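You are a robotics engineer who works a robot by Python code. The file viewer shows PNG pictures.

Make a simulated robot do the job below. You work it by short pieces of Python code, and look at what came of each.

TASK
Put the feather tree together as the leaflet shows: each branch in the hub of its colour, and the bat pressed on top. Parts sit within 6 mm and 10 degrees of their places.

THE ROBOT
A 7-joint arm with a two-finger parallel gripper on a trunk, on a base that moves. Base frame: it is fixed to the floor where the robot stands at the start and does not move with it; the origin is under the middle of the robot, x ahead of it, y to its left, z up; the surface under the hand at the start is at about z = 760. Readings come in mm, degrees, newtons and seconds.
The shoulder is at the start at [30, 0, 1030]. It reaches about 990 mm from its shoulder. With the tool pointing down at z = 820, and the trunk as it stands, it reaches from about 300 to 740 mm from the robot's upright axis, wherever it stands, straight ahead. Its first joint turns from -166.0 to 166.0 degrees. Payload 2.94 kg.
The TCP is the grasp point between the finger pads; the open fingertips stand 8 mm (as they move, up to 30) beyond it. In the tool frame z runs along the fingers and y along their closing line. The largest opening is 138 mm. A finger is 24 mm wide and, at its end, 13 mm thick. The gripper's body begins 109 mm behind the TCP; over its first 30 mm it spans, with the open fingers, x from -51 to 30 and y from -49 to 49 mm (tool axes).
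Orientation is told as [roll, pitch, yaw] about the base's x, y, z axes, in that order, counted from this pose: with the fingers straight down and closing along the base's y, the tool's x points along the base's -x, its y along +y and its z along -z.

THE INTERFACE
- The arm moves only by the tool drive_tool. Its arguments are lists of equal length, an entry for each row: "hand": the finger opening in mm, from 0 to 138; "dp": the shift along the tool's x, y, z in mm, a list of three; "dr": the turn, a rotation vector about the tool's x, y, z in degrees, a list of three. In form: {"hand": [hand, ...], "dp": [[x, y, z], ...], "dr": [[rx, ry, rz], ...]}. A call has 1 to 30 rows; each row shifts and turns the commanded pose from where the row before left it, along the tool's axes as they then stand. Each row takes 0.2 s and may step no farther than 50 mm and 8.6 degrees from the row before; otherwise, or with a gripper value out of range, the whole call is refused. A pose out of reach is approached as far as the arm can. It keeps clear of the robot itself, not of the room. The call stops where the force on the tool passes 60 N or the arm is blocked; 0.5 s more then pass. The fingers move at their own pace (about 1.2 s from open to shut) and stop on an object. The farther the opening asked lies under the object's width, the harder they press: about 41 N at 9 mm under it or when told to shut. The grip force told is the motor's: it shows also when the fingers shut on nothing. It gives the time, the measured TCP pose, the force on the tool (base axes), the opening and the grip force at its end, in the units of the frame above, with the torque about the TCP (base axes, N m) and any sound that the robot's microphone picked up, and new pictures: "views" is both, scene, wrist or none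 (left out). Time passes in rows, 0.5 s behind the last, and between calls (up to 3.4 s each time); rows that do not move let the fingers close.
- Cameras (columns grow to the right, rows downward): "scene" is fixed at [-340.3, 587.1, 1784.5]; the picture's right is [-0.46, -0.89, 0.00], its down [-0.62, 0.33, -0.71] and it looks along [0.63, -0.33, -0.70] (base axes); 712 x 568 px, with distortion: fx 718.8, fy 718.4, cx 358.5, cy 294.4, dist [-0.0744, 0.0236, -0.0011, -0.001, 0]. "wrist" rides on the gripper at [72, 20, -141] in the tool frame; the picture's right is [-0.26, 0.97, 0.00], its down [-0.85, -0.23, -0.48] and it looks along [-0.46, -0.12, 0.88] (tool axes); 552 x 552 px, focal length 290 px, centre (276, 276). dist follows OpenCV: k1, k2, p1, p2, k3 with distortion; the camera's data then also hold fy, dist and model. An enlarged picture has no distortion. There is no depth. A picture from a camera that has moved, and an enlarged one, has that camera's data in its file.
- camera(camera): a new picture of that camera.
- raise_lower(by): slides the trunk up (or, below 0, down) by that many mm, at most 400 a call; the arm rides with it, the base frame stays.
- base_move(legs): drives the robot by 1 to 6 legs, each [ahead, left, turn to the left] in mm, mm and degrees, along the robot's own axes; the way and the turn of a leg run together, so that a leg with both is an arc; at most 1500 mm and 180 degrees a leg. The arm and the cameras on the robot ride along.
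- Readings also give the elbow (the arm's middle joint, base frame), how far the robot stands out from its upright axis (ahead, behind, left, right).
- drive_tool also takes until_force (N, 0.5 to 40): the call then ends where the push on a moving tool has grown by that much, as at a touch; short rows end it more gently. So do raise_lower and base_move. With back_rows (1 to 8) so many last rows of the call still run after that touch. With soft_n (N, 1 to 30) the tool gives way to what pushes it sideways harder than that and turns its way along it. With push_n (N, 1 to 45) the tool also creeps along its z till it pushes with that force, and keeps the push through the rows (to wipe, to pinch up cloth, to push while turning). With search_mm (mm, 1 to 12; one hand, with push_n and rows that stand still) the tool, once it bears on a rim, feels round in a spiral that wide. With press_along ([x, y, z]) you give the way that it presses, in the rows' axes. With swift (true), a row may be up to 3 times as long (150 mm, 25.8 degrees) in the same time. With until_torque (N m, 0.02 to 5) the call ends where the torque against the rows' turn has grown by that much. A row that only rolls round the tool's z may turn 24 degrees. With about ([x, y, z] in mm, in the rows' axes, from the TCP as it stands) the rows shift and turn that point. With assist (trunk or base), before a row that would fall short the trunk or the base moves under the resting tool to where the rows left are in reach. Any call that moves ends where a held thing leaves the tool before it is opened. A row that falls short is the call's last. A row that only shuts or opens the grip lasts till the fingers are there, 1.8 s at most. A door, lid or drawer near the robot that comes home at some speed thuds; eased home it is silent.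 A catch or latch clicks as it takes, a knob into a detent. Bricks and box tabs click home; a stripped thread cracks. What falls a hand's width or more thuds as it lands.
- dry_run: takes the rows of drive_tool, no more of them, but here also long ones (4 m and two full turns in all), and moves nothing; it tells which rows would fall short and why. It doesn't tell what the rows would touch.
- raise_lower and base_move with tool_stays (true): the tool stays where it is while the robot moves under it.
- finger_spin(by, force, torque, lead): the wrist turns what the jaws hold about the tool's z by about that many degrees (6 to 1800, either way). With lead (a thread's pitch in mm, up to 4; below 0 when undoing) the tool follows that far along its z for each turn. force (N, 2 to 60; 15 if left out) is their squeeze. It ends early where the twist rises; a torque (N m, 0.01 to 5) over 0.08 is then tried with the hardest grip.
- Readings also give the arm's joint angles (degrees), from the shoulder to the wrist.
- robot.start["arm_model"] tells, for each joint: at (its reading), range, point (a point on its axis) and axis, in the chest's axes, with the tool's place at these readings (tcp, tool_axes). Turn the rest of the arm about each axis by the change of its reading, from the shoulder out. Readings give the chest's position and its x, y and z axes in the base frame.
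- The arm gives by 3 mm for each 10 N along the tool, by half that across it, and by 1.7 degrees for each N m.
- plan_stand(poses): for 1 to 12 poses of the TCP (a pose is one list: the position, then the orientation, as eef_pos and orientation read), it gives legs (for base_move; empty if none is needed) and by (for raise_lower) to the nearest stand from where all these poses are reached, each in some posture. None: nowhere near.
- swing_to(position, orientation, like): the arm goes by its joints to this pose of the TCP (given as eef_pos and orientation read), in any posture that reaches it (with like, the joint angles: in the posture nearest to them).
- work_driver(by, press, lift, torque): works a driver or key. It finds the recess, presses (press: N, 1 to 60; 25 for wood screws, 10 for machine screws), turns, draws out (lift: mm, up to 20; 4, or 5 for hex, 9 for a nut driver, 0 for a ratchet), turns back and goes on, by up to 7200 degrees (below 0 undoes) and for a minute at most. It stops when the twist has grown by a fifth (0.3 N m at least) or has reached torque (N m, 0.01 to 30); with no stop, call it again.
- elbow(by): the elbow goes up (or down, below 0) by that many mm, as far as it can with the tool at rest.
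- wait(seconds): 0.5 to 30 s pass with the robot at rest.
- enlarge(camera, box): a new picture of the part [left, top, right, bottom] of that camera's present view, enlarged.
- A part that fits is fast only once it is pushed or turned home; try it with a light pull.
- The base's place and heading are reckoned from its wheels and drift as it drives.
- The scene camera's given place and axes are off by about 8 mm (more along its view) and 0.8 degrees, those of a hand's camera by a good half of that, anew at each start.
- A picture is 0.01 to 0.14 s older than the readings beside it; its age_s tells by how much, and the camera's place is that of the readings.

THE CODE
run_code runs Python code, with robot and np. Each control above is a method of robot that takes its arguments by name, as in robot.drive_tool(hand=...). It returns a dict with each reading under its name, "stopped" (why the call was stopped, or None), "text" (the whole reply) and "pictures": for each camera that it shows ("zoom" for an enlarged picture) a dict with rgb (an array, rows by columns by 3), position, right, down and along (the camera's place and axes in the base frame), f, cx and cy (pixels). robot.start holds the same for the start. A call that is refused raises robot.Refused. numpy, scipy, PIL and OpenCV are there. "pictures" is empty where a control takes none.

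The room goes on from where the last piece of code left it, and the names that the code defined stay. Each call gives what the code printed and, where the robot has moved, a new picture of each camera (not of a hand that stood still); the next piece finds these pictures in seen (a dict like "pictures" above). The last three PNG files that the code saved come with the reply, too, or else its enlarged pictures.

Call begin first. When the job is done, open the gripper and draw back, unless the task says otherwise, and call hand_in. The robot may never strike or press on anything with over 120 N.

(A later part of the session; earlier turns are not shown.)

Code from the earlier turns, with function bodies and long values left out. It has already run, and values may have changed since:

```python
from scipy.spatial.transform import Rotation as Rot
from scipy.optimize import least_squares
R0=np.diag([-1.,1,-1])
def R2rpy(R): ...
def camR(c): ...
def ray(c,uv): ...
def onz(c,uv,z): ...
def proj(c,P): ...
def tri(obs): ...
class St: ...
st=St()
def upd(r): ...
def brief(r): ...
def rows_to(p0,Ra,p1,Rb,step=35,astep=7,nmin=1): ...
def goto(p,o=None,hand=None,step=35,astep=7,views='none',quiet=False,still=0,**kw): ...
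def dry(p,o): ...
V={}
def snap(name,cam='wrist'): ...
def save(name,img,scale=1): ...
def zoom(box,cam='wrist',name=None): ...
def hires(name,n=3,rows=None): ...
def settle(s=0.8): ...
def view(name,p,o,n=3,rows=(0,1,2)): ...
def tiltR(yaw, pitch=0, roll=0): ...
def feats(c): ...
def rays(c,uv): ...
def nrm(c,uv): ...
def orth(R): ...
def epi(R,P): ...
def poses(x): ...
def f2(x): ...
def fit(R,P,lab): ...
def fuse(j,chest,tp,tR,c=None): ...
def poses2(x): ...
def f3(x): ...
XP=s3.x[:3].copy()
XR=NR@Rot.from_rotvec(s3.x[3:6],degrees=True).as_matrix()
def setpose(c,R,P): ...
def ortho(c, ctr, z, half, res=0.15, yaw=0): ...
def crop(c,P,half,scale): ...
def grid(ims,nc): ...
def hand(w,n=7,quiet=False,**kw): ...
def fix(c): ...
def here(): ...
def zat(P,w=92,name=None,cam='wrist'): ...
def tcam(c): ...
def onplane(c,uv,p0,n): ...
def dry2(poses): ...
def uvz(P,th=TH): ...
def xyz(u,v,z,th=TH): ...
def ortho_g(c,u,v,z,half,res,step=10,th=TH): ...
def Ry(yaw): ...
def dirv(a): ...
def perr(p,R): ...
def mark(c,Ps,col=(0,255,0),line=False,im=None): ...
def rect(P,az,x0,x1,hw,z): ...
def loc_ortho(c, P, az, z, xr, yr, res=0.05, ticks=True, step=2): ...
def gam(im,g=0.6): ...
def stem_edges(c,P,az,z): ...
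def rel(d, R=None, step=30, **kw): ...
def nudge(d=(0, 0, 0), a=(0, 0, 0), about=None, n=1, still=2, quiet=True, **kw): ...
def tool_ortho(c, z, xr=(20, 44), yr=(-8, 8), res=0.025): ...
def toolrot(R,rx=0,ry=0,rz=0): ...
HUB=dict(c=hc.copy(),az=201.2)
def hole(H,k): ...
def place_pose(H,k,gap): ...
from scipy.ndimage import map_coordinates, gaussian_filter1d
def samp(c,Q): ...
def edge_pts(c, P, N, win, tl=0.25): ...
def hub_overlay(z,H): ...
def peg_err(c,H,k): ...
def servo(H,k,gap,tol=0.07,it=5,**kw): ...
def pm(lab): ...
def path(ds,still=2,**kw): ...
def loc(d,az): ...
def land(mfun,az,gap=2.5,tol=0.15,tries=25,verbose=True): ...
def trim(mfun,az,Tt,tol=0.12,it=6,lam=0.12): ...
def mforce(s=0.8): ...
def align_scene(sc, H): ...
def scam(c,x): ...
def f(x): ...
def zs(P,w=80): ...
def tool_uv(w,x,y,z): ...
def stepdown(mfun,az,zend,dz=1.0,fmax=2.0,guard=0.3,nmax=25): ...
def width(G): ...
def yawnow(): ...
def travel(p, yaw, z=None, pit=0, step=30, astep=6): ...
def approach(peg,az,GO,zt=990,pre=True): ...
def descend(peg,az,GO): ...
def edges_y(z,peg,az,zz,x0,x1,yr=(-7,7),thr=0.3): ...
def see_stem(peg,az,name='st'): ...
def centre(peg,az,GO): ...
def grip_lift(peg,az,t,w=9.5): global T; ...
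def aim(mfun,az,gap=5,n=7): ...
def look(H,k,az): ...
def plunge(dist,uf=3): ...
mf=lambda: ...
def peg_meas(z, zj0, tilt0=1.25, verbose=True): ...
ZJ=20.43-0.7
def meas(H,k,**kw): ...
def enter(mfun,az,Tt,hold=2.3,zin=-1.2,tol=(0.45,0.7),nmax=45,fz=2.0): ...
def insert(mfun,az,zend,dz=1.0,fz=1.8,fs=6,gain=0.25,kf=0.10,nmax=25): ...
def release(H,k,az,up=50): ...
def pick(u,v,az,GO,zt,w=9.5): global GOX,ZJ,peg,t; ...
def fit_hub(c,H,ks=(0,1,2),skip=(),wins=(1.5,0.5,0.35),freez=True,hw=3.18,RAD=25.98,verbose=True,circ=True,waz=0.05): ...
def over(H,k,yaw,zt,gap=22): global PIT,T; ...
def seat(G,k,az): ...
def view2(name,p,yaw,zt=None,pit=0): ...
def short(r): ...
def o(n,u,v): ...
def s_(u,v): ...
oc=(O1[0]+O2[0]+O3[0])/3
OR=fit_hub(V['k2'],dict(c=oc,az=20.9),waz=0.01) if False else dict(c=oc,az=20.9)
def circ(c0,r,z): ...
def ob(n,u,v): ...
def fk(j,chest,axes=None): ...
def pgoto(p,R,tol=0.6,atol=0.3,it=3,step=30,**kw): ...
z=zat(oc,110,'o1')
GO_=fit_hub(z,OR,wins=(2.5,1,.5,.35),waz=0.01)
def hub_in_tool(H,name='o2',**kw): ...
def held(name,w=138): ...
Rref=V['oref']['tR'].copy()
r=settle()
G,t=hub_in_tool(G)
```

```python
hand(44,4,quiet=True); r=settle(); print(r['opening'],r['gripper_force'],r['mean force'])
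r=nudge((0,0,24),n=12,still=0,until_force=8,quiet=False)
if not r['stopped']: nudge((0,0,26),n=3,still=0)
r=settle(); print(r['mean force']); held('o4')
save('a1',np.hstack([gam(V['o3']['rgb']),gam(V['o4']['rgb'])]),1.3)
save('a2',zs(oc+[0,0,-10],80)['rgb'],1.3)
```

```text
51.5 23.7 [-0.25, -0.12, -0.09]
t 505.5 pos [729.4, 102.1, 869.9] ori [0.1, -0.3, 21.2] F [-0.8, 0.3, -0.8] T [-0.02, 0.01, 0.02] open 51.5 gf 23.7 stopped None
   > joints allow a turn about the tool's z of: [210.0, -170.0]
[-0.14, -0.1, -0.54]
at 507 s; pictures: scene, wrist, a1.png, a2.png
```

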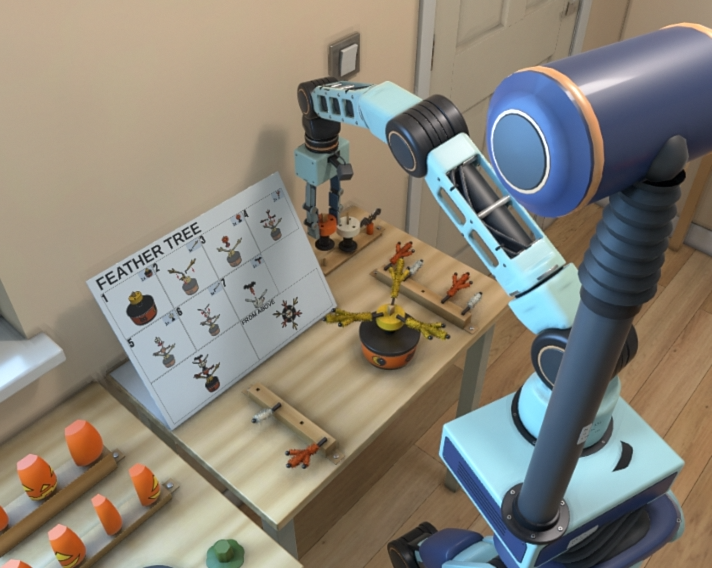

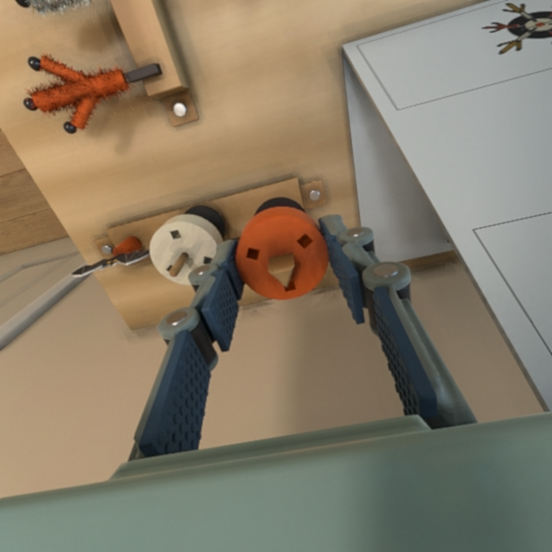

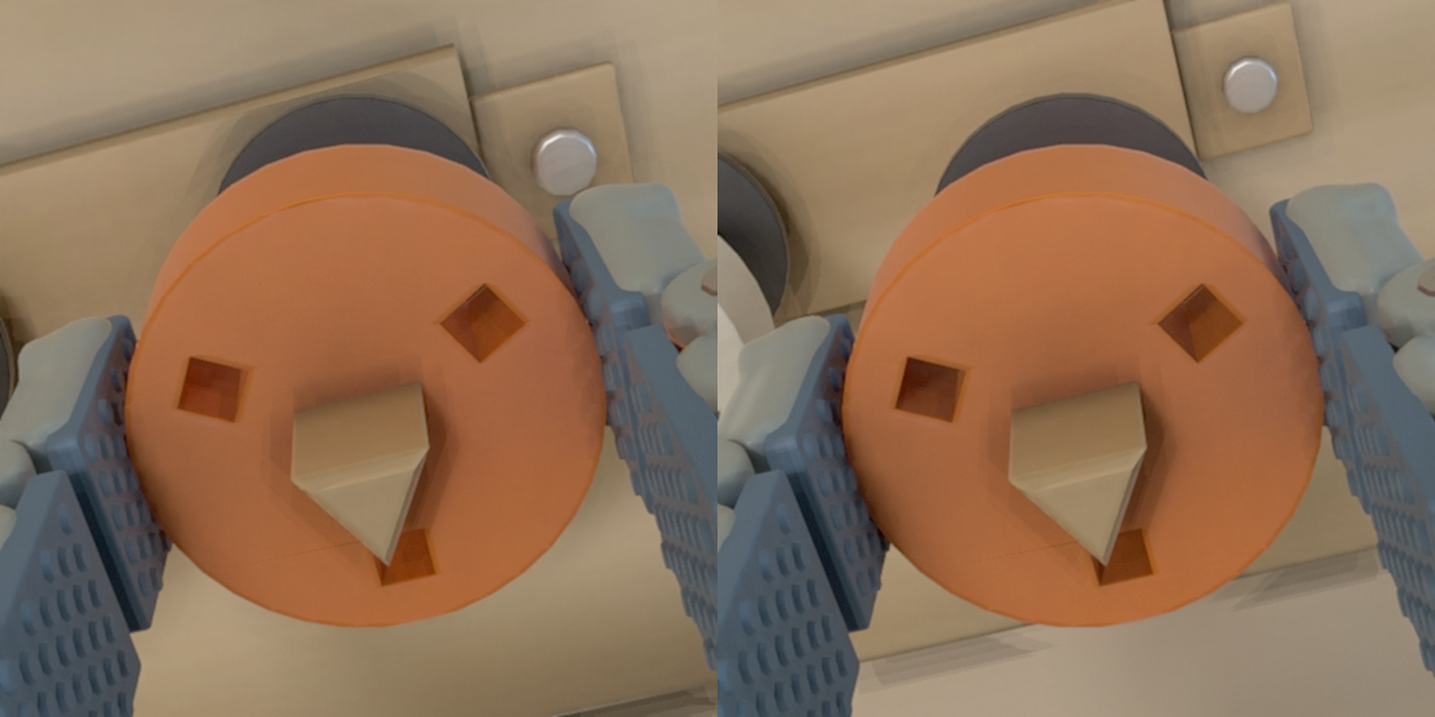

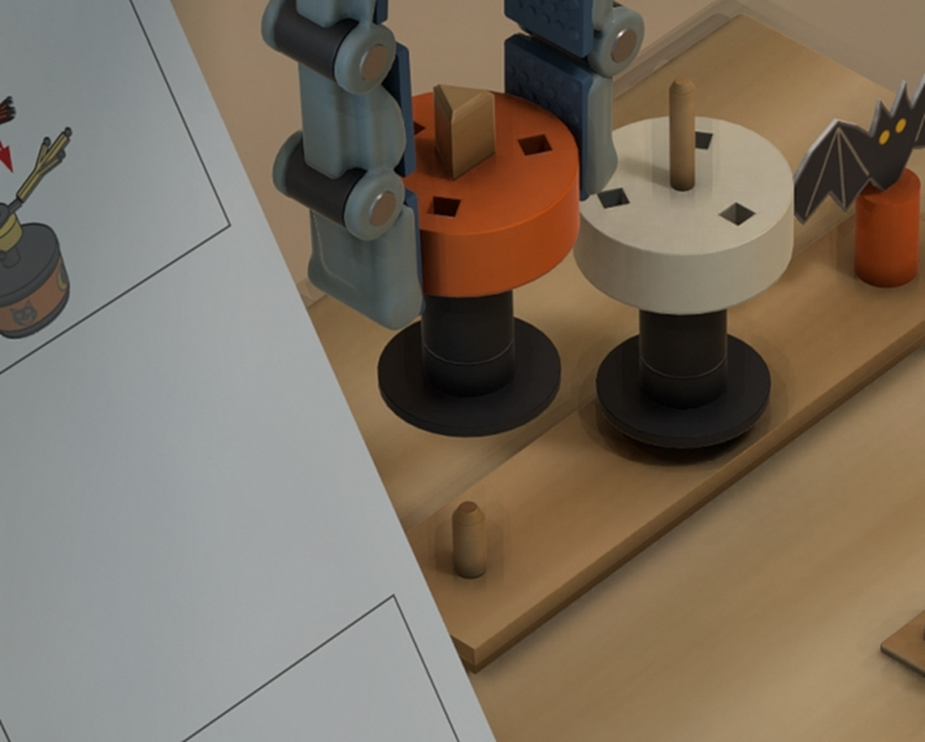

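```python
def fit_arc(c,ctr,R,angs,wins=(2,0.7,0.35),freeR=False,freez=False,pol=None):
    ctr=np.array(ctr,float)
    for win in wins:
        N=np.array([dirv(a) for a in angs]); P=ctr+N*R; E,g=edge_pts(c,P,N,win); uv=proj(c,E)
        w=np.where((g>0.5)&(uv.min(1)>3)&(uv.max(1)<c['rgb'].shape[0]-3),1.,0.)
        D=np.array([ray(c,q)[1] for q in uv]);o_=c['position']
        def f(x):
            cc=ctr+[x[0],x[1],x[3]]; Q=o_+D*((cc[2]-o_[2])/D[:,2])[:,None]
            return np.r_[(np.linalg.norm((Q-cc)[:,:2],axis=1)-R-x[2])*w,np.full(30,x[2]*(0.001 if freeR else 3)),np.full(30,x[3]*(0.001 if freez else 3))]
        s=least_squares(f,np.zeros(4),loss='cauchy',f_scale=max(0.05,win/8)); ctr=ctr+[s.x[0],s.x[1],s.x[3]]; R+=s.x[2]
    return ctr,R,np.median(np.abs(s.fun[:-60]))
def inhand(z,H0,verbose=True):
    # hub pose in a virtual frame where the tool points straight down at the origin with yaw 0
    c=dict(z); c['position']=R0@XP; c['right'],c['down'],c['along']=(R0@XR).T
    G=fit_hub(c,H0,wins=(1.5,1,.5,.35),waz=0.01,verbose=False)
    fl,R,med=fit_arc(c,G['c']-[0,0,FD],FR_,np.arange(122,216,2),wins=(1.5,.7,.35))
    top=R0.T@G['c']; fl=R0.T@fl
    if verbose: print('top',top,'az',round(G['az'],2),'flange',fl,'med',round(med,3))
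    return top,fl,G['az'],c,G
FD=62; FR_=21.5
H0=dict(c=R0@np.array([-0.45,0,8.6]),az=-0.2)
top,fl,a_,c,G=inhand(V['oref'],H0)
print(fit_arc(c,R0@fl,FR_,np.arange(122,216,2),freeR=True))
ax=Rref.T@np.array([0,0,-1.]); print('true axis in tool',ax*FD,'expected flange',top+ax*FD)
top,fl,a_,c,G=inhand(V['o3'],H0); top,fl,a_,c,G=inhand(V['o4'],H0)
im=hub_overlay(c,G); im=mark(c,circ(R0@fl,FR_,(R0@fl)[2]),(255,255,0),True,im); save('a1',im,1.5)
```

```text
top [-0.49  0.16  8.73] az -0.25 flange [-0.14 -1.53 70.73] med 0.147
(array([ -7.23,   1.38, -70.73]), np.float64(14.109101479938941), np.float64(0.13882928734051858))
true axis in tool [-0.03  0.11 62.  ] expected flange [-0.52  0.27 70.73]
top [-0.49 -0.03  8.64] az -0.15 flange [-1.15 -0.41 70.64] med 0.022
top [-0.44 -0.02  8.57] az -0.18 flange [-0.59 -0.26 70.57] med 0.047
at 507 s; pictures: a1.png
```

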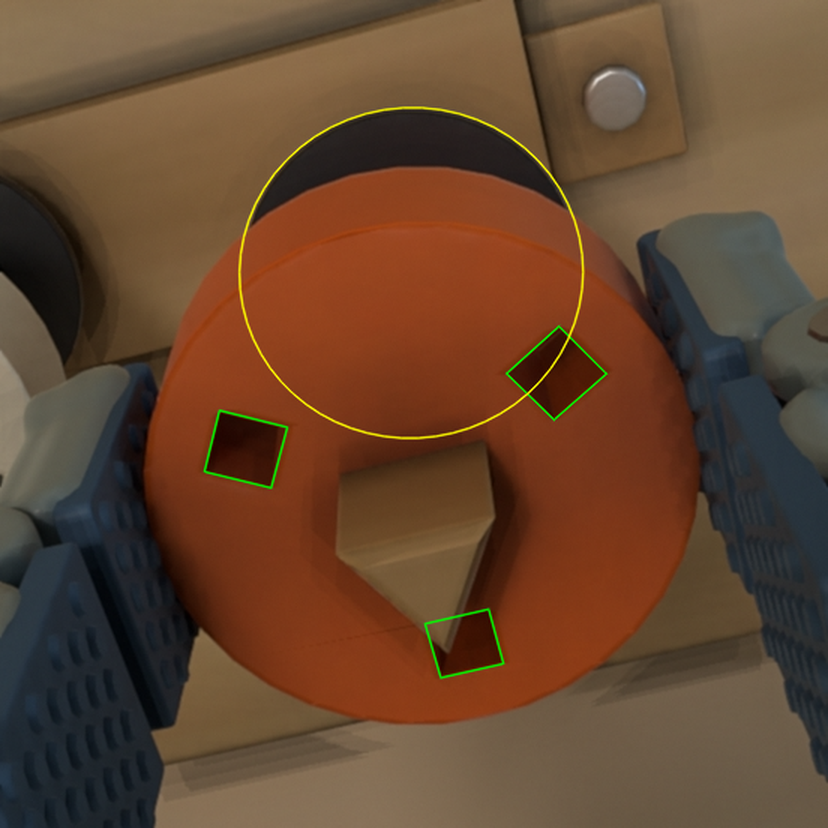

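```python
def arc_pts(c,ctr,R,angs,win,pol=1):
    N=np.array([dirv(a) for a in angs]); P=np.array(ctr)+N*R; s=np.arange(-win-.3,win+.3,0.025); Tn=np.cross(N,[0,0,1])
    pr=sum(samp(c,P[:,None,:]+t*Tn[:,None,:]+s[None,:,None]*N[:,None,:]) for t in (-.3,0,.3))/3
    f=pr[...,0]+pr[...,1] if pol in(1,-1) else pr@np.array(pol,float)
    g=gaussian_filter1d(f,4,axis=1,order=1)*(pol if pol in (1,-1) else 1); g[:,np.abs(s)>win]=0
    return P+s[g.argmax(1)][:,None]*N,g.max(1)
def fit_arc(c,ctr,R,angs,wins=(2,0.7,0.35),freeR=False,pol=1,gmin=0.5):
    ctr=np.array(ctr,float)
    for win in wins:
        E,g=arc_pts(c,ctr,R,angs,win,pol); uv=proj(c,E)
        w=np.where((g>gmin)&(uv.min(1)>3)&(uv[:,0]<c['rgb'].shape[1]-3)&(uv[:,1]<c['rgb'].shape[0]-3),1.,0.)
        f=lambda x: np.r_[(np.linalg.norm(E[:,:2]-ctr[:2]-x[:2],axis=1)-R-x[2])*w,np.full(30,x[2]*(0.0001 if freeR else 3))]
        s=least_squares(f,np.zeros(3),loss='soft_l1',f_scale=max(0.05,win/8)); s=least_squares(f,s.x,loss='cauchy',f_scale=max(0.05,win/8))
        ctr=ctr+[s.x[0],s.x[1],0]; R+=s.x[2]
    return ctr,R,np.median(np.abs(s.fun[:-30][w>0])) if w.any() else 9
def vcam(z):
    c=dict(z); c['position']=R0@XP; c['right'],c['down'],c['along']=(R0@XR).T; return c
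for n in ('oref','o3','o4'):
    c=vcam(V[n]); print(n,fit_arc(c,[0.5,0,-70.7],21,np.arange(118,218,2),freeR=True),fit_arc(c,[0.5,0,-70.7],21,np.arange(118,218,2)))
save('a1',np.hstack([gam(loc_ortho(vcam(V[n]),[0,0,0],0,-70.7,(-28,0),(-25,25),res=0.06)[0]) for n in ('oref','o4')]))
```

```text
oref (array([ -6.61,   1.24, -70.7 ]), np.float64(14.731723040954714), np.float64(0.21146985800341)) (array([  0.92,   0.21, -70.7 ]), np.float64(21.000461945192033), np.float64(0.02447964345508069))
o3 (array([  0.89,  -0.37, -70.7 ]), np.float64(21.257832134261005), np.float64(0.0221217710444903)) (array([  0.62,  -0.29, -70.7 ]), np.float64(21.00080751803878), np.float64(0.028412837004754124))
o4 (array([ -0.12,  -0.13, -70.7 ]), np.float64(20.796068314225177), np.float64(0.02228237081433006)) (array([  0.1 ,  -0.17, -70.7 ]), np.float64(20.998734915931763), np.float64(0.022898190752963482))
at 507 s; pictures: a1.png
```

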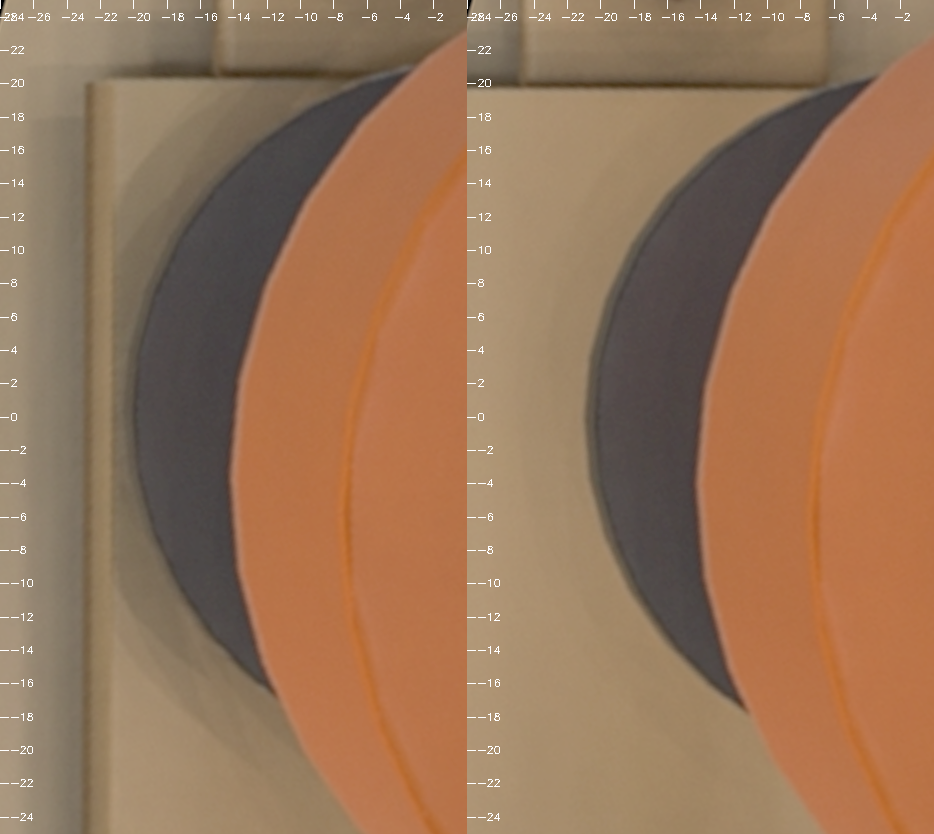

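```python
TS=np.array([-0.28,-0.12,78.6]); AZO=-0.18
nudge((0,0,40),n=3,still=0); settle(0.5)
travel(xyz(660,-167,1000),21.3,z=1000,step=20)
travel([*(HUB['c']+dirv(21)*45)[:2],985],21.3,z=1000,step=20)
z=zat(HUB['c'],110,'y1'); GY=fit_hub(z,HUB,ks=(),wins=(2.5,1,.5,.35))
def see_below(z,H,angs=np.arange(135,250,2),drop=18):
    return fit_arc(z,H['c']-[0,0,drop],26,angs,wins=(2,0.7,0.35),pol=-1)
ct,R_,med=see_below(z,GY); print(ct,med,'bias',ct-GY['c'])
im=hub_overlay(z,GY); im=mark(z,circ(ct,26,ct[2]),(255,0,0),True,im);im=mark(z,circ(GY['c'],26,GY['c'][2]),(0,0,255),True,im); save('a1',im,1.6)
```

```text
pgoto it 0 err [-0.25  0.25 -0.28] [0.22 0.25 0.15] F [0.6, -0.5, -0.7] j [-17.6, 39.5, -20.0, 70.5, 13.0, 71.9, -23.3]
pgoto it 0 err [ 0.33  1.13 -1.88] [-0.04 -0.07  0.18] F [-0.1, -0.3, -0.4] j [-29.7, 13.9, -19.3, 112.1, 5.6, 54.9, -13.4]
hub [454.18  98.51 866.87] 201.2 med 0.017
[454.12  97.7  848.87] 0.19993686992683696 bias [ -0.06  -0.81 -18.  ]
at 518 s; pictures: scene, wrist, a1.png
```

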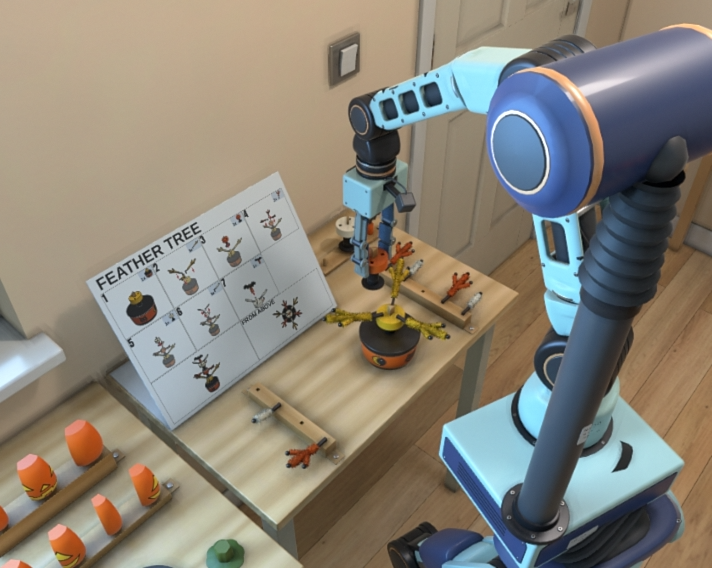

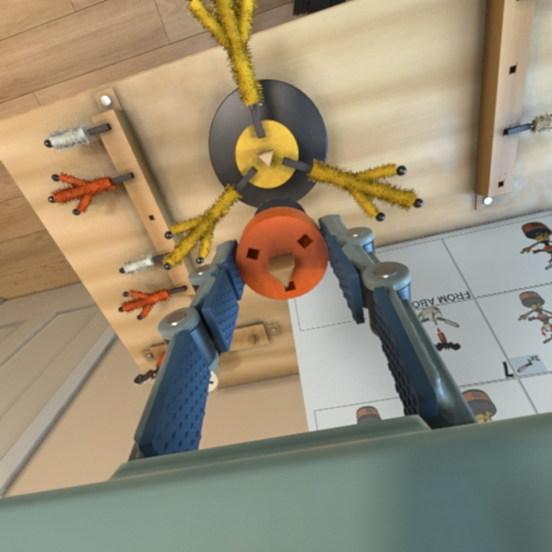

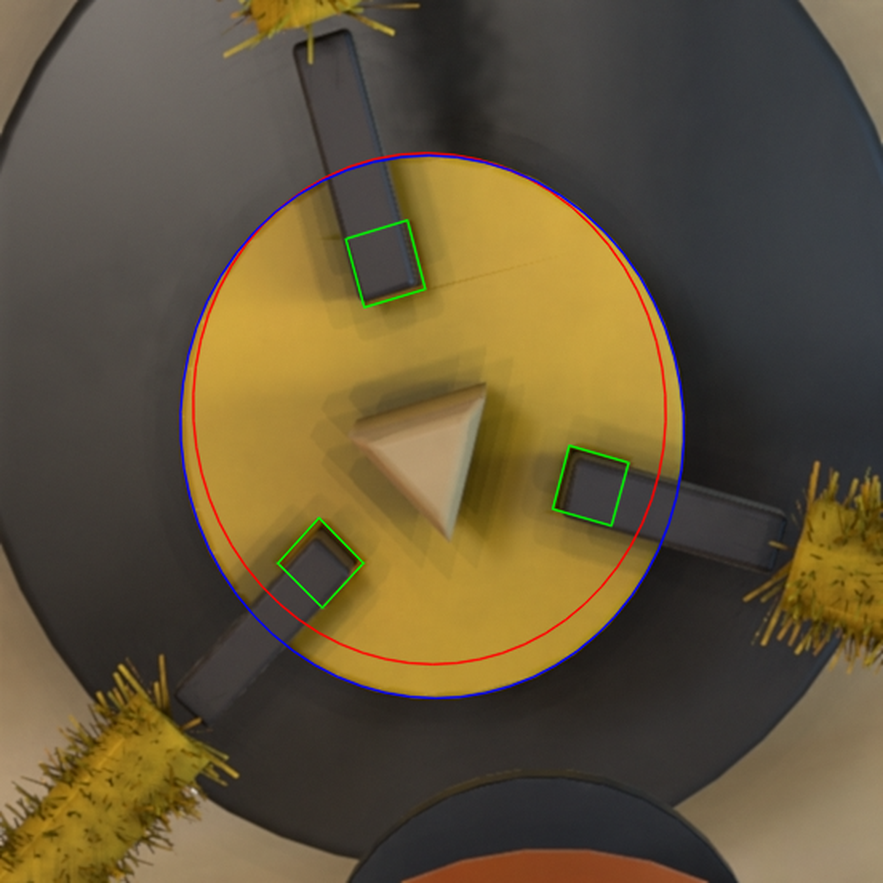

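```python
GY['c'][2]=866.5; GY['az']=201.1
def sock_pose(H,gap): 
    R=Ry(H['az']-180-AZO); return H['c']+[0,0,gap]-R@TS,R
p,R=sock_pose(GY,40); pgoto(p,R,it=1,step=10)
p,R=sock_pose(GY,28); pgoto(p,R,it=2,step=10)
def meas_sock(H,azr,pol=-1,angs=np.arange(140,242,2)):
    z=zat(H['c']+dirv(195)*12,92,'ys'); ct,_,med=fit_arc(z,H['c']-[0,0,18],25.98,angs,wins=(2,0.7,0.35),pol=pol)
    d=z['tp']+z['tR']@TS-(ct+[0,0,18]); a=Rot.from_matrix(z['tR']@Ry(azr).T).as_rotvec(degrees=True)
    if med>0.06: print('  poor arc fit',med)
    return d,a,ct
mfs=lambda:meas_sock(GY,21.1-AZO)
d,a,ct=mfs(); print(loc(d,21),a,ct)
z=V['ys']; im=mark(z,circ(ct,26,ct[2]),(255,0,0),True);im=mark(z,circ(ct,26,ct[2]+18),(0,0,255),True,im); save('a1',im,1.6)
sc=zs(GY['c']+[0,0,25]); P=z['tp']+z['tR']@np.array([-0.3,-0.1,70.6])-[0,0,1.4]
im=mark(sc,circ(ct,26,865.1),(0,0,255),True); im=mark(sc,circ(P,21,P[2]+1.8),(255,255,0),True,im); save('a2',im,1.5)
```

```text
pgoto it 0 err [-1.22 -1.56  1.89] [ 0.04 -0.05 -0.38] F [0.0, 0.7, -0.7] j [-30.2, 7.9, -19.4, 120.4, 3.3, 52.3, -12.7]
pgoto it 1 err [ 0.4  -0.72 -0.41] [-0.02  0.01  0.15] F [-1.0, 0.0, -0.8] j [-30.0, 8.5, -19.4, 121.5, 3.7, 50.5, -12.7]
[-0.46  0.88 28.41] [ 0.02 -0.01 -0.15] [454.53  98.6  848.5 ]
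at 523 s; pictures: scene, wrist, a1.png, a2.png
```

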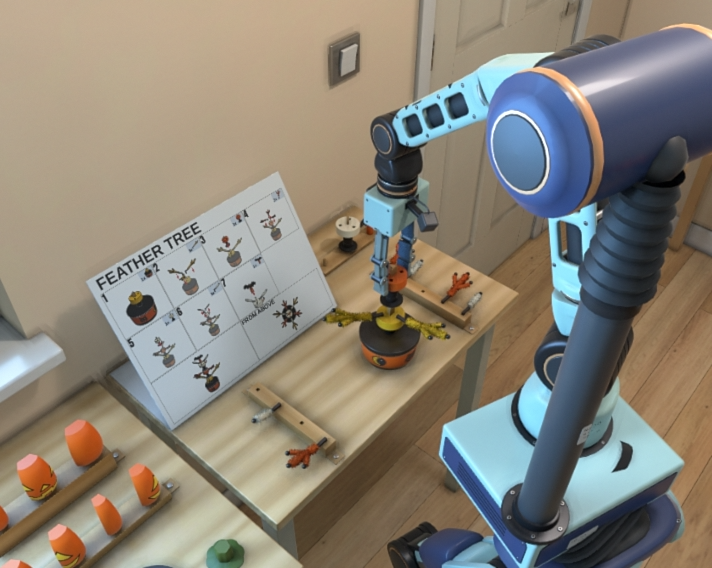

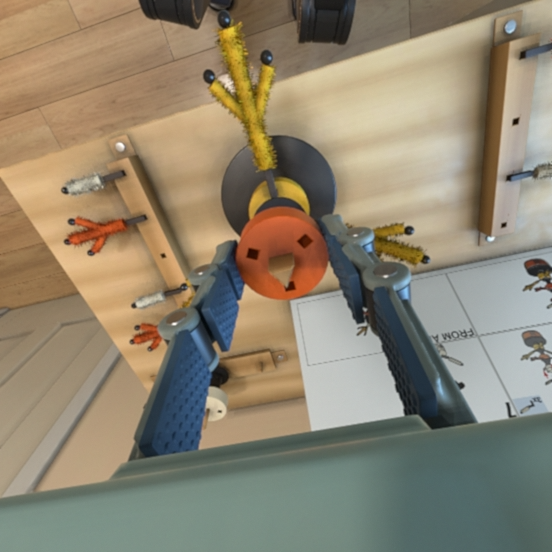

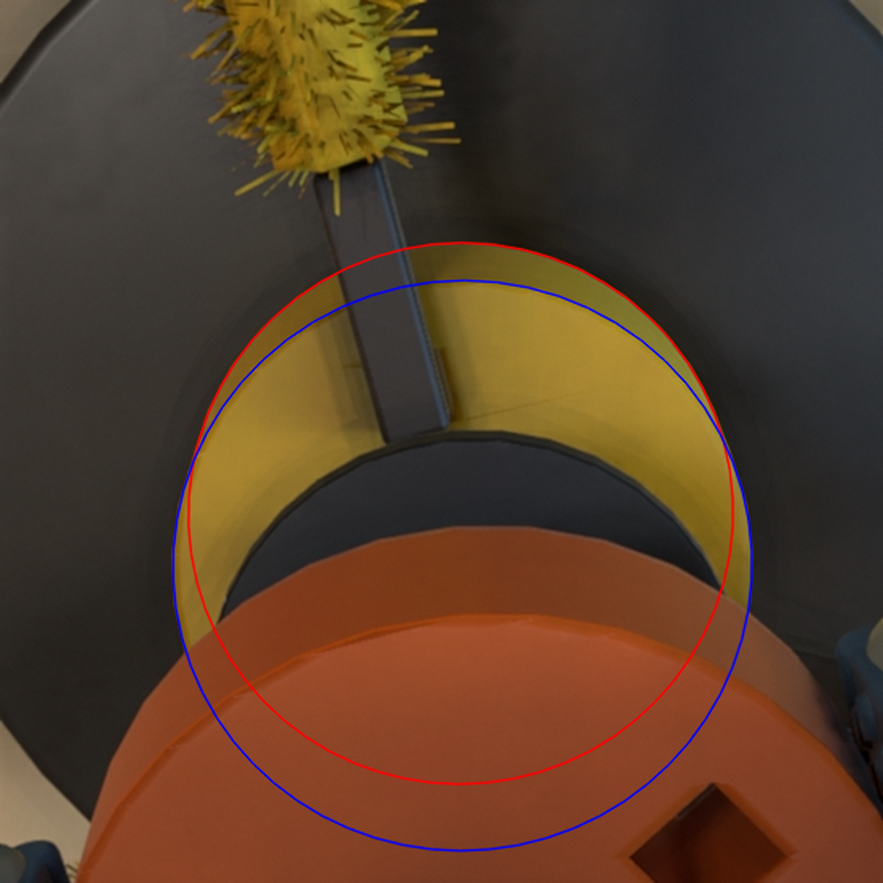

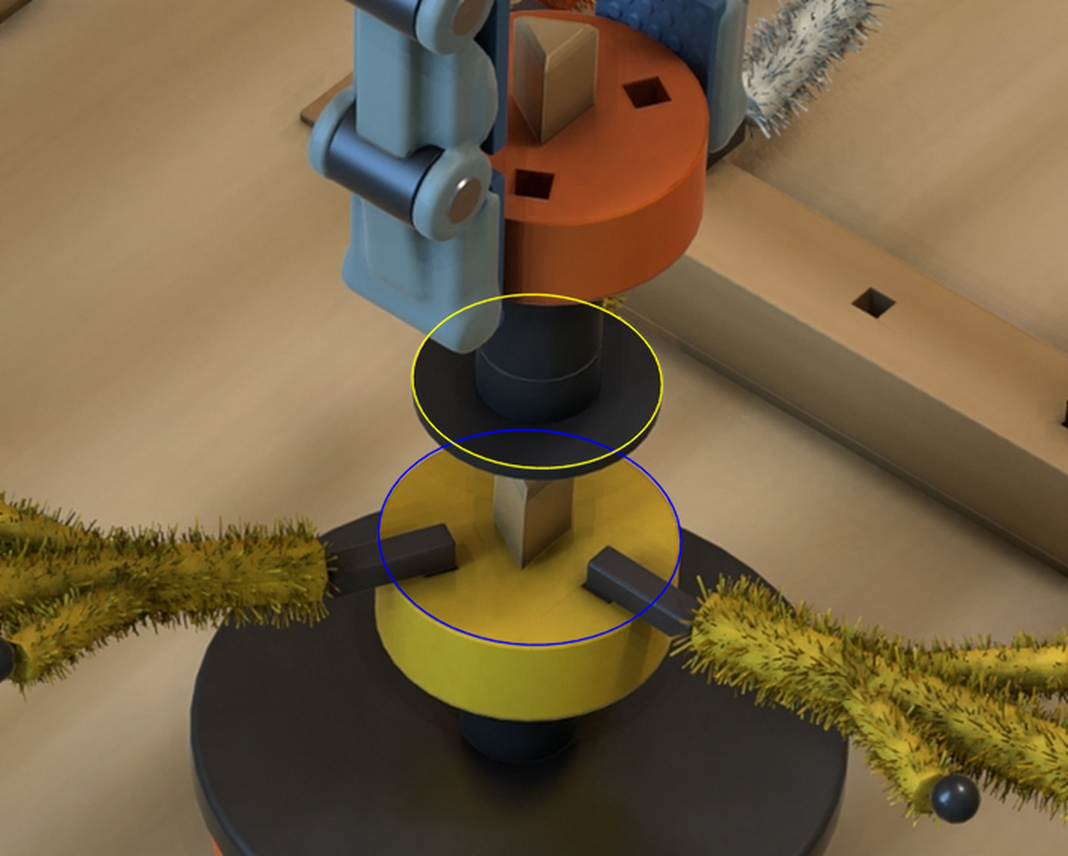

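```python
def shifted(mf,dz):
    def g():
        d,a,x=mf(); return d-[0,0,dz],a,x
    return g
res=enter(shifted(mfs,17),21,TS,tol=(0.45,0.45),zin=-2.5,fz=3); print(res)
save('a1',zs(GY['c']+[0,0,25])['rgb'],1.3)
```

```text
e [-0.44  0.87 11.41] rot [ 0.02 -0.01 -0.15] F [ 0.15 -0.04 -0.14]
  e [-0.92 -0.84  5.41] rot [ 0.02  0.02 -0.14] F [-0.01 -0.1  -0.15]
  e [0.73 0.48 2.54] rot [ 0.03  0.07 -0.15] F [ 0.13 -0.36 -0.6 ]
  e [0.72 0.47 2.54] rot [ 0.03  0.08 -0.15] F [-0.13 -0.78  0.  ]
  e [-0.02 -0.21  2.33] rot [ 0.04  0.07 -0.18] F [-0.03 -0.05  0.16]
  e [-0.01 -0.2   1.03] rot [ 0.03  0.03 -0.18] F [-0.07 -0.22 -0.64]
  e [ 0.76  0.49 -0.08] rot [ 0.02  0.   -0.18] F [-0.09  0.02 -0.33]
  e [ 0.   -0.19  0.08] rot [ 0.03  0.04 -0.14] F [ 0.55 -0.11 -0.3 ]
  e [ 0.73 -0.93 -1.18] rot [ 0.02  0.06 -0.14] F [ 0.33  0.26 -0.3 ]
  e [-0.42 -0.59 -0.5 ] rot [ 0.09 -0.09 -0.2 ] F [ 0.56  0.44 -0.12]
  e [-0.43 -0.64  0.07] rot [ 0.02  0.06 -0.22] F [ 0.15 -0.05 -0.34]
  e [-0.35  0.78 -0.02] rot [ 0.03  0.01 -0.22] F [ 0.26 -0.36 -0.66]
  e [ 0.34  0.02 -0.18] rot [ 0.01 -0.01 -0.16] F [ 0.32 -0.15 -0.42]
  e [ 0.37  0.04 -1.19] rot [ 0.04  0.05 -0.2 ] F [-0.42  0.31 -0.29]
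  e [ 0.41  0.07 -2.47] rot [-0.    0.05 -0.15] F [ 0.31 -0.26 -0.38]
  e [ 0.06  0.14 -3.35] rot [-0.14 -0.06 -0.14] F [ 0.78 -1.67 -0.25]
('in', array([ 0.06,  0.14, -3.35]))
at 541 s; pictures: scene, wrist, a1.png
```

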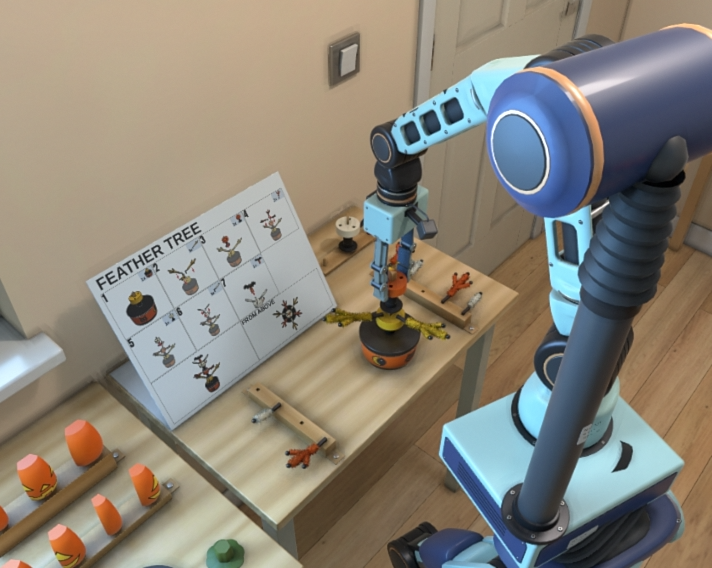

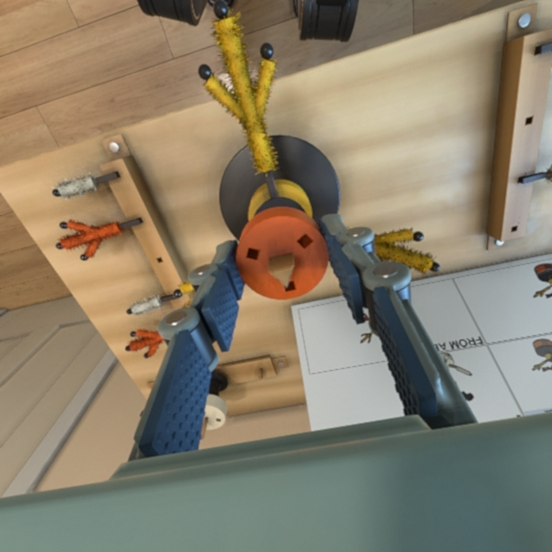

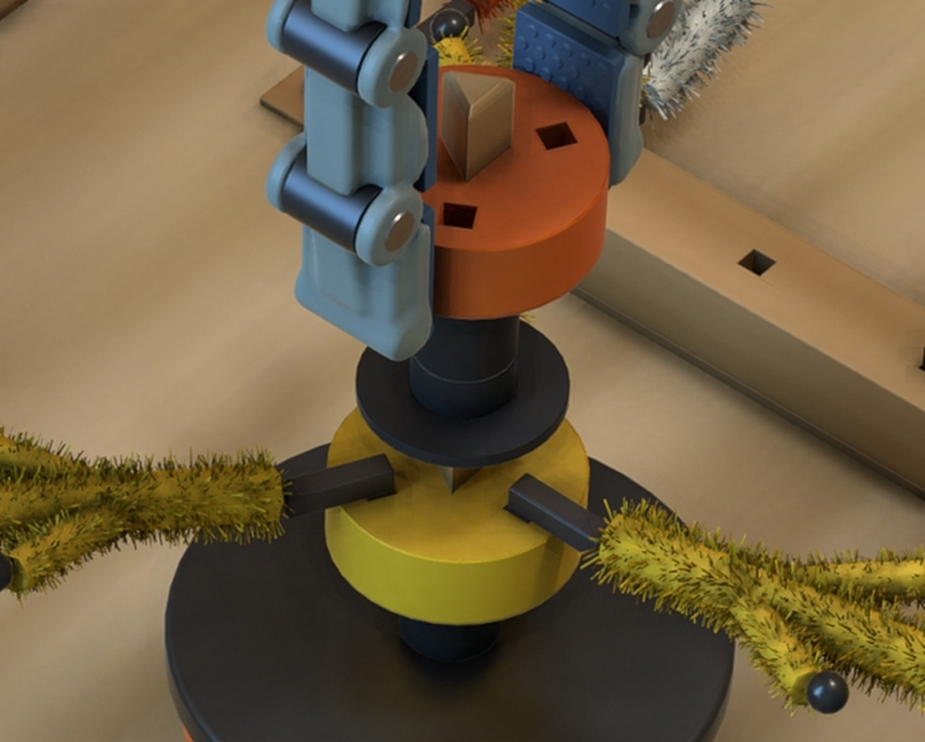

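```python
print(insert(mfs,21,-2,fz=6,fs=7,gain=0.15,kf=0.18))
save('a1',zs(GY['c']+[0,0,25])['rgb'],1.3); held('o5'); save('a2',np.hstack([gam(V['o4']['rgb']),gam(V['o5']['rgb'])]))
```

```text
down [ 0.14  0.17 12.38] rot [-0.05 -0.02 -0.14] F [ 0.25 -0.82 -0.37] gf 23.2
  down [ 0.09  0.15 11.51] rot [ 0.01  0.05 -0.23] F [ 0.05 -0.43 -0.54] gf 23.3
  down [0.19 0.12 9.65] rot [ 0.04  0.03 -0.2 ] F [-0.03 -0.3  -0.24] gf 23.6
  down [0.04 0.08 8.62] rot [-0.16 -0.14 -0.06] F [ 0.9  -1.7  -0.52] gf 23.5
  down [0.04 0.07 8.46] rot [-0.05 -0.07 -0.15] F [ 0.52 -1.21 -0.03] gf 23.5
  down [ 0.29 -0.27  7.71] rot [ 0.32 -0.08 -0.1 ] F [ 0.73  2.11 -0.5 ] gf 23.4
  down [ 0.27 -0.27  7.01] rot [ 0.11 -0.09 -0.17] F [0.32 0.98 0.1 ] gf 23.7
  down [ 0.36 -0.27  4.85] rot [ 0.06  0.03 -0.15] F [ 0.11  0.45 -0.3 ] gf 23.0
  down [ 0.07 -0.19  4.17] rot [ 0.24 -0.16 -0.1 ] F [ 1.19  1.49 -0.6 ] gf 23.5
  down [ 0.01 -0.17  4.39] rot [ 0.12 -0.04 -0.16] F [ 0.33  1.09 -0.2 ] gf 23.1
  down [ 0.32 -0.33  2.  ] rot [ 0.21  0.1  -0.08] F [-0.7   1.67  1.04] gf 23.9
  down [ 0.22 -0.3   1.59] rot [ 0.13  0.04 -0.15] F [-0.22  0.64  0.35] gf 23.3
  down [ 0.28 -0.29  0.02] rot [ 0.11  0.01 -0.18] F [ 0.    0.36 -0.35] gf 22.9
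  down [ 0.42 -0.28 -1.27] rot [-0.06  0.15 -0.16] F [-1.69 -0.87  2.87] gf 23.5
  down [ 0.37 -0.22 -1.  ] rot [-0.1  -0.11 -0.12] F [ 0.27 -1.67  5.  ] gf 23.0
  down [ 0.43 -0.24 -1.39] rot [ 0.13 -0.14 -0.12] F [0.56 0.94 4.48] gf 23.6
  down [ 0.31 -0.25 -0.97] rot [ 0.15 -0.35 -0.19] F [1.28 0.32 6.9 ] gf 24.0
('force', array([ 0.31, -0.25, -0.97]))
at 562 s; pictures: scene, wrist, a1.png, a2.png
```

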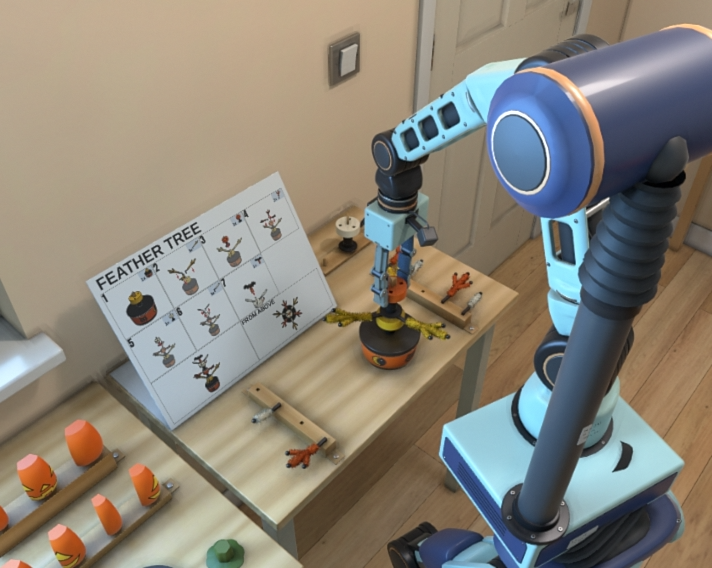

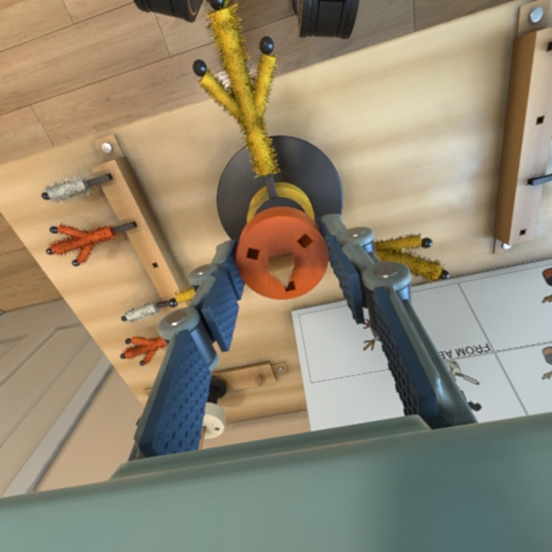

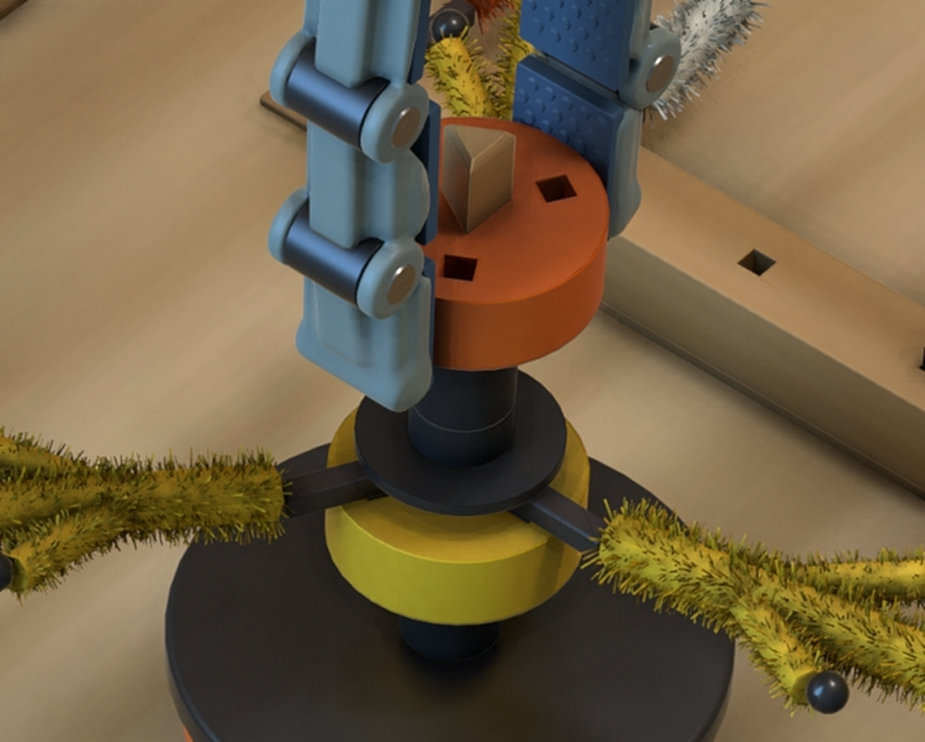

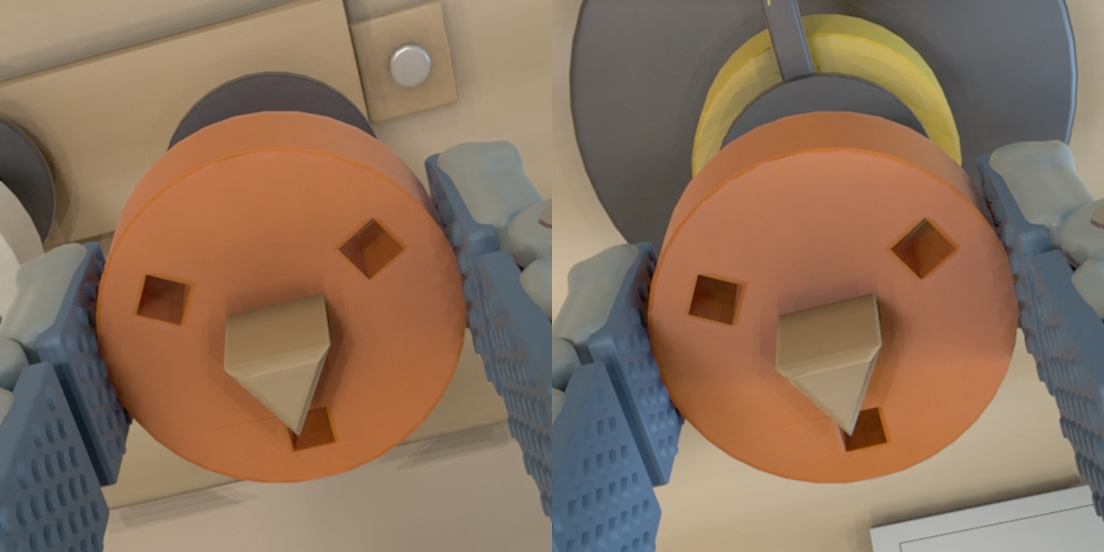

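```python
nudge((0,0,2),still=1); print(mforce())
hand(56,4,quiet=True); hand(70,3,quiet=True)
r=nudge((0,0,60),n=6,until_force=5,still=0); settle()
HO=dict(c=HUB['c']+[0,0,70.5],az=21.1)
z=zat(HO['c'],110); G=fit_hub(z,HO,wins=(2.5,1,.5,.35),waz=0.01); HO=G
save('a1',hub_overlay(z,G),1.3); sc=zs(HUB['c']+[0,0,40]); save('a2',hub_overlay(sc,dict(c=HUB['c']+[0,0,70],az=G['az'])),1.3)
```

```text
[0.46 0.5  2.55]
hub [454.43  99.4  935.44] 20.89 med 0.027
at 570 s; pictures: scene, wrist, a1.png, a2.png
```

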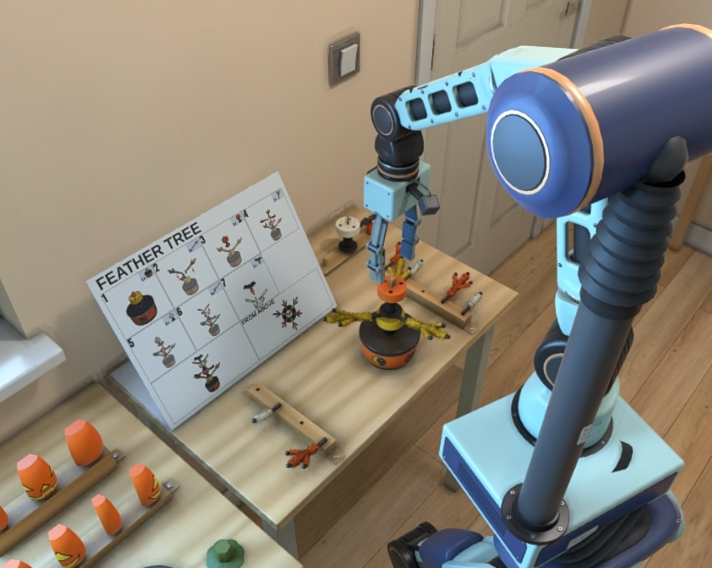

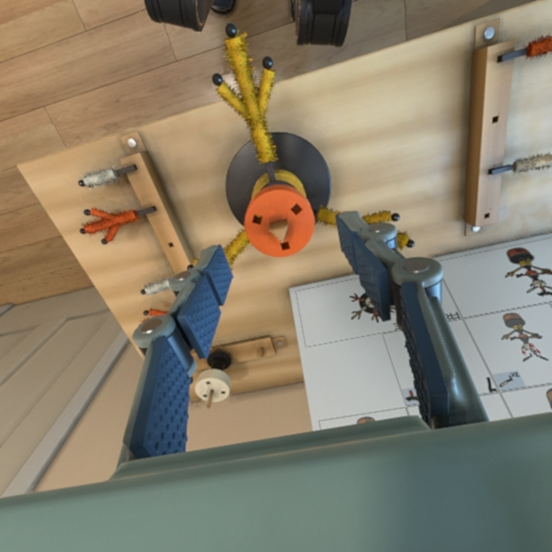

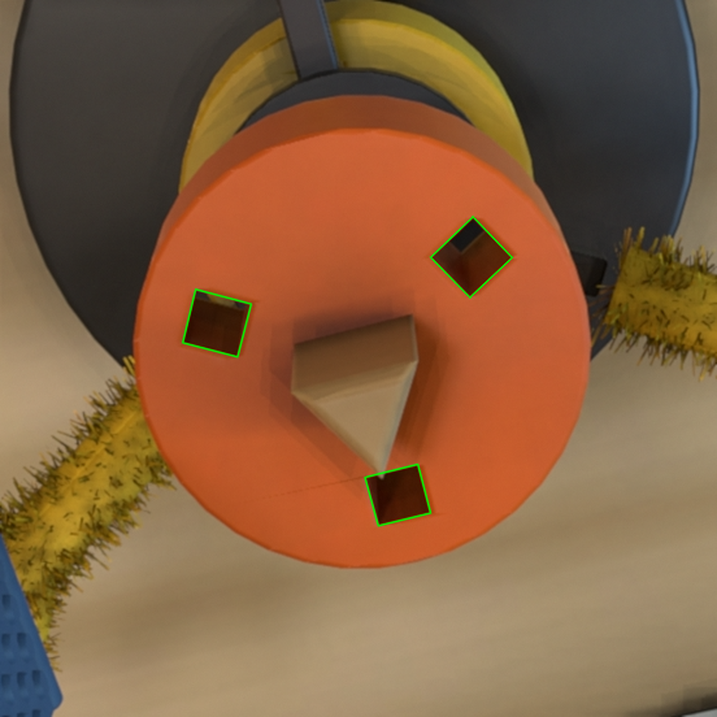

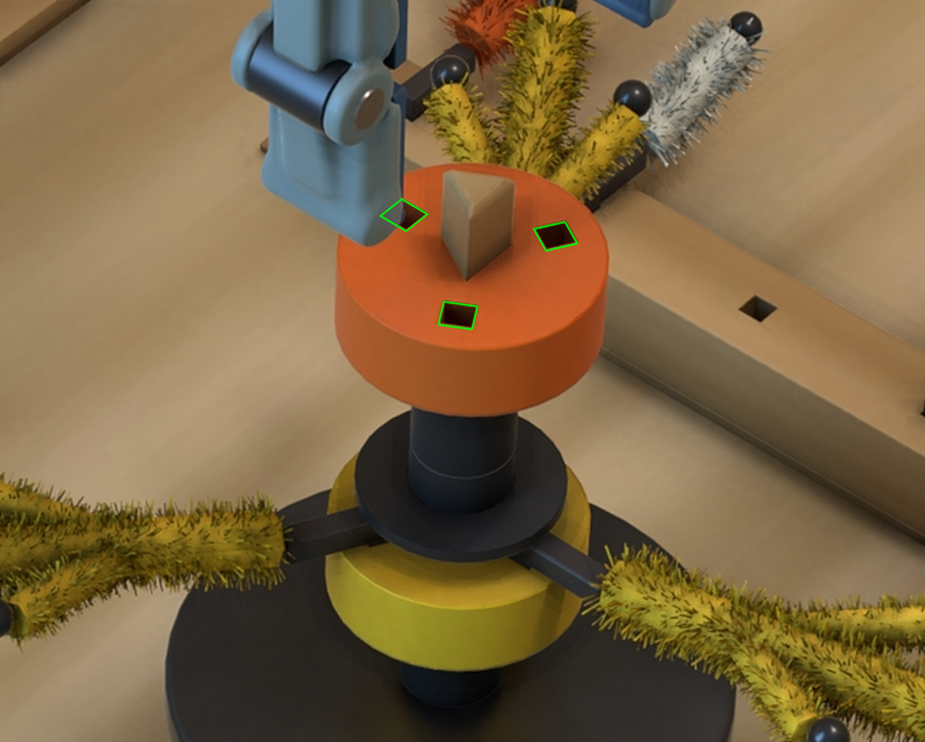

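```python
hand(32,5,quiet=True)
pick(447,-226.3,-69.1,31,1030)
T,PIT=peg_meas(V['g1'],ZJ)
```

```text
pgoto it 0 err [-2.1  -0.26  0.57] [0.05 0.26 0.05] F [0.2, 0.5, 0.2] j [-10.6, 32.7, -29.0, 115.4, 25.2, 37.8, 34.4]
hole back -2.11 sides 3.77 -2.53 hole in tool [30.57 -1.71 63.55]
pgoto it 0 err [ 0.64 -0.46 -0.53] [0.07 0.27 0.05] F [-0.4, -0.8, -0.3] j [-10.0, 34.7, -28.4, 116.0, 27.7, 35.6, 32.1]
hole back -3.27 sides 3.69 -2.67 hole in tool [31.49  2.74 19.23]
hole back -2.65 sides 3.21 -3.15 hole in tool [30.27  0.53 19.58]
hole back -3.59 sides 3.01 -3.33 hole in tool [31.14 -0.12 19.13]
open 10.4 gf 2.5 F [-1.75, 3.65, -0.13]
t 590.7 pos [511.0, -78.7, 805.2] ori [-0.2, 0.3, -68.7] F [-0.1, -0.1, 0.5] T [-0.05, -0.01, -0.01] open 10.4 gf 2.2 stopped stopped in row 1: the held thing left the tool; the commanded pose is now the measured one
   > joints allow a turn about the tool's z of: [170.0, -280.0]
   > stopped in row 1: the held thing left the tool; the commanded pose is now the measured one
T [31.31 -0.12 33.43] open 10.4 gf 2.5
peg: joint 31.60 tip 45.10 ylo -4.28 -> tilt 36.27 [43.02  1.2  14.42]
at 592 s; pictures: scene, wrist, a1.png, a2.png, a3.png
```

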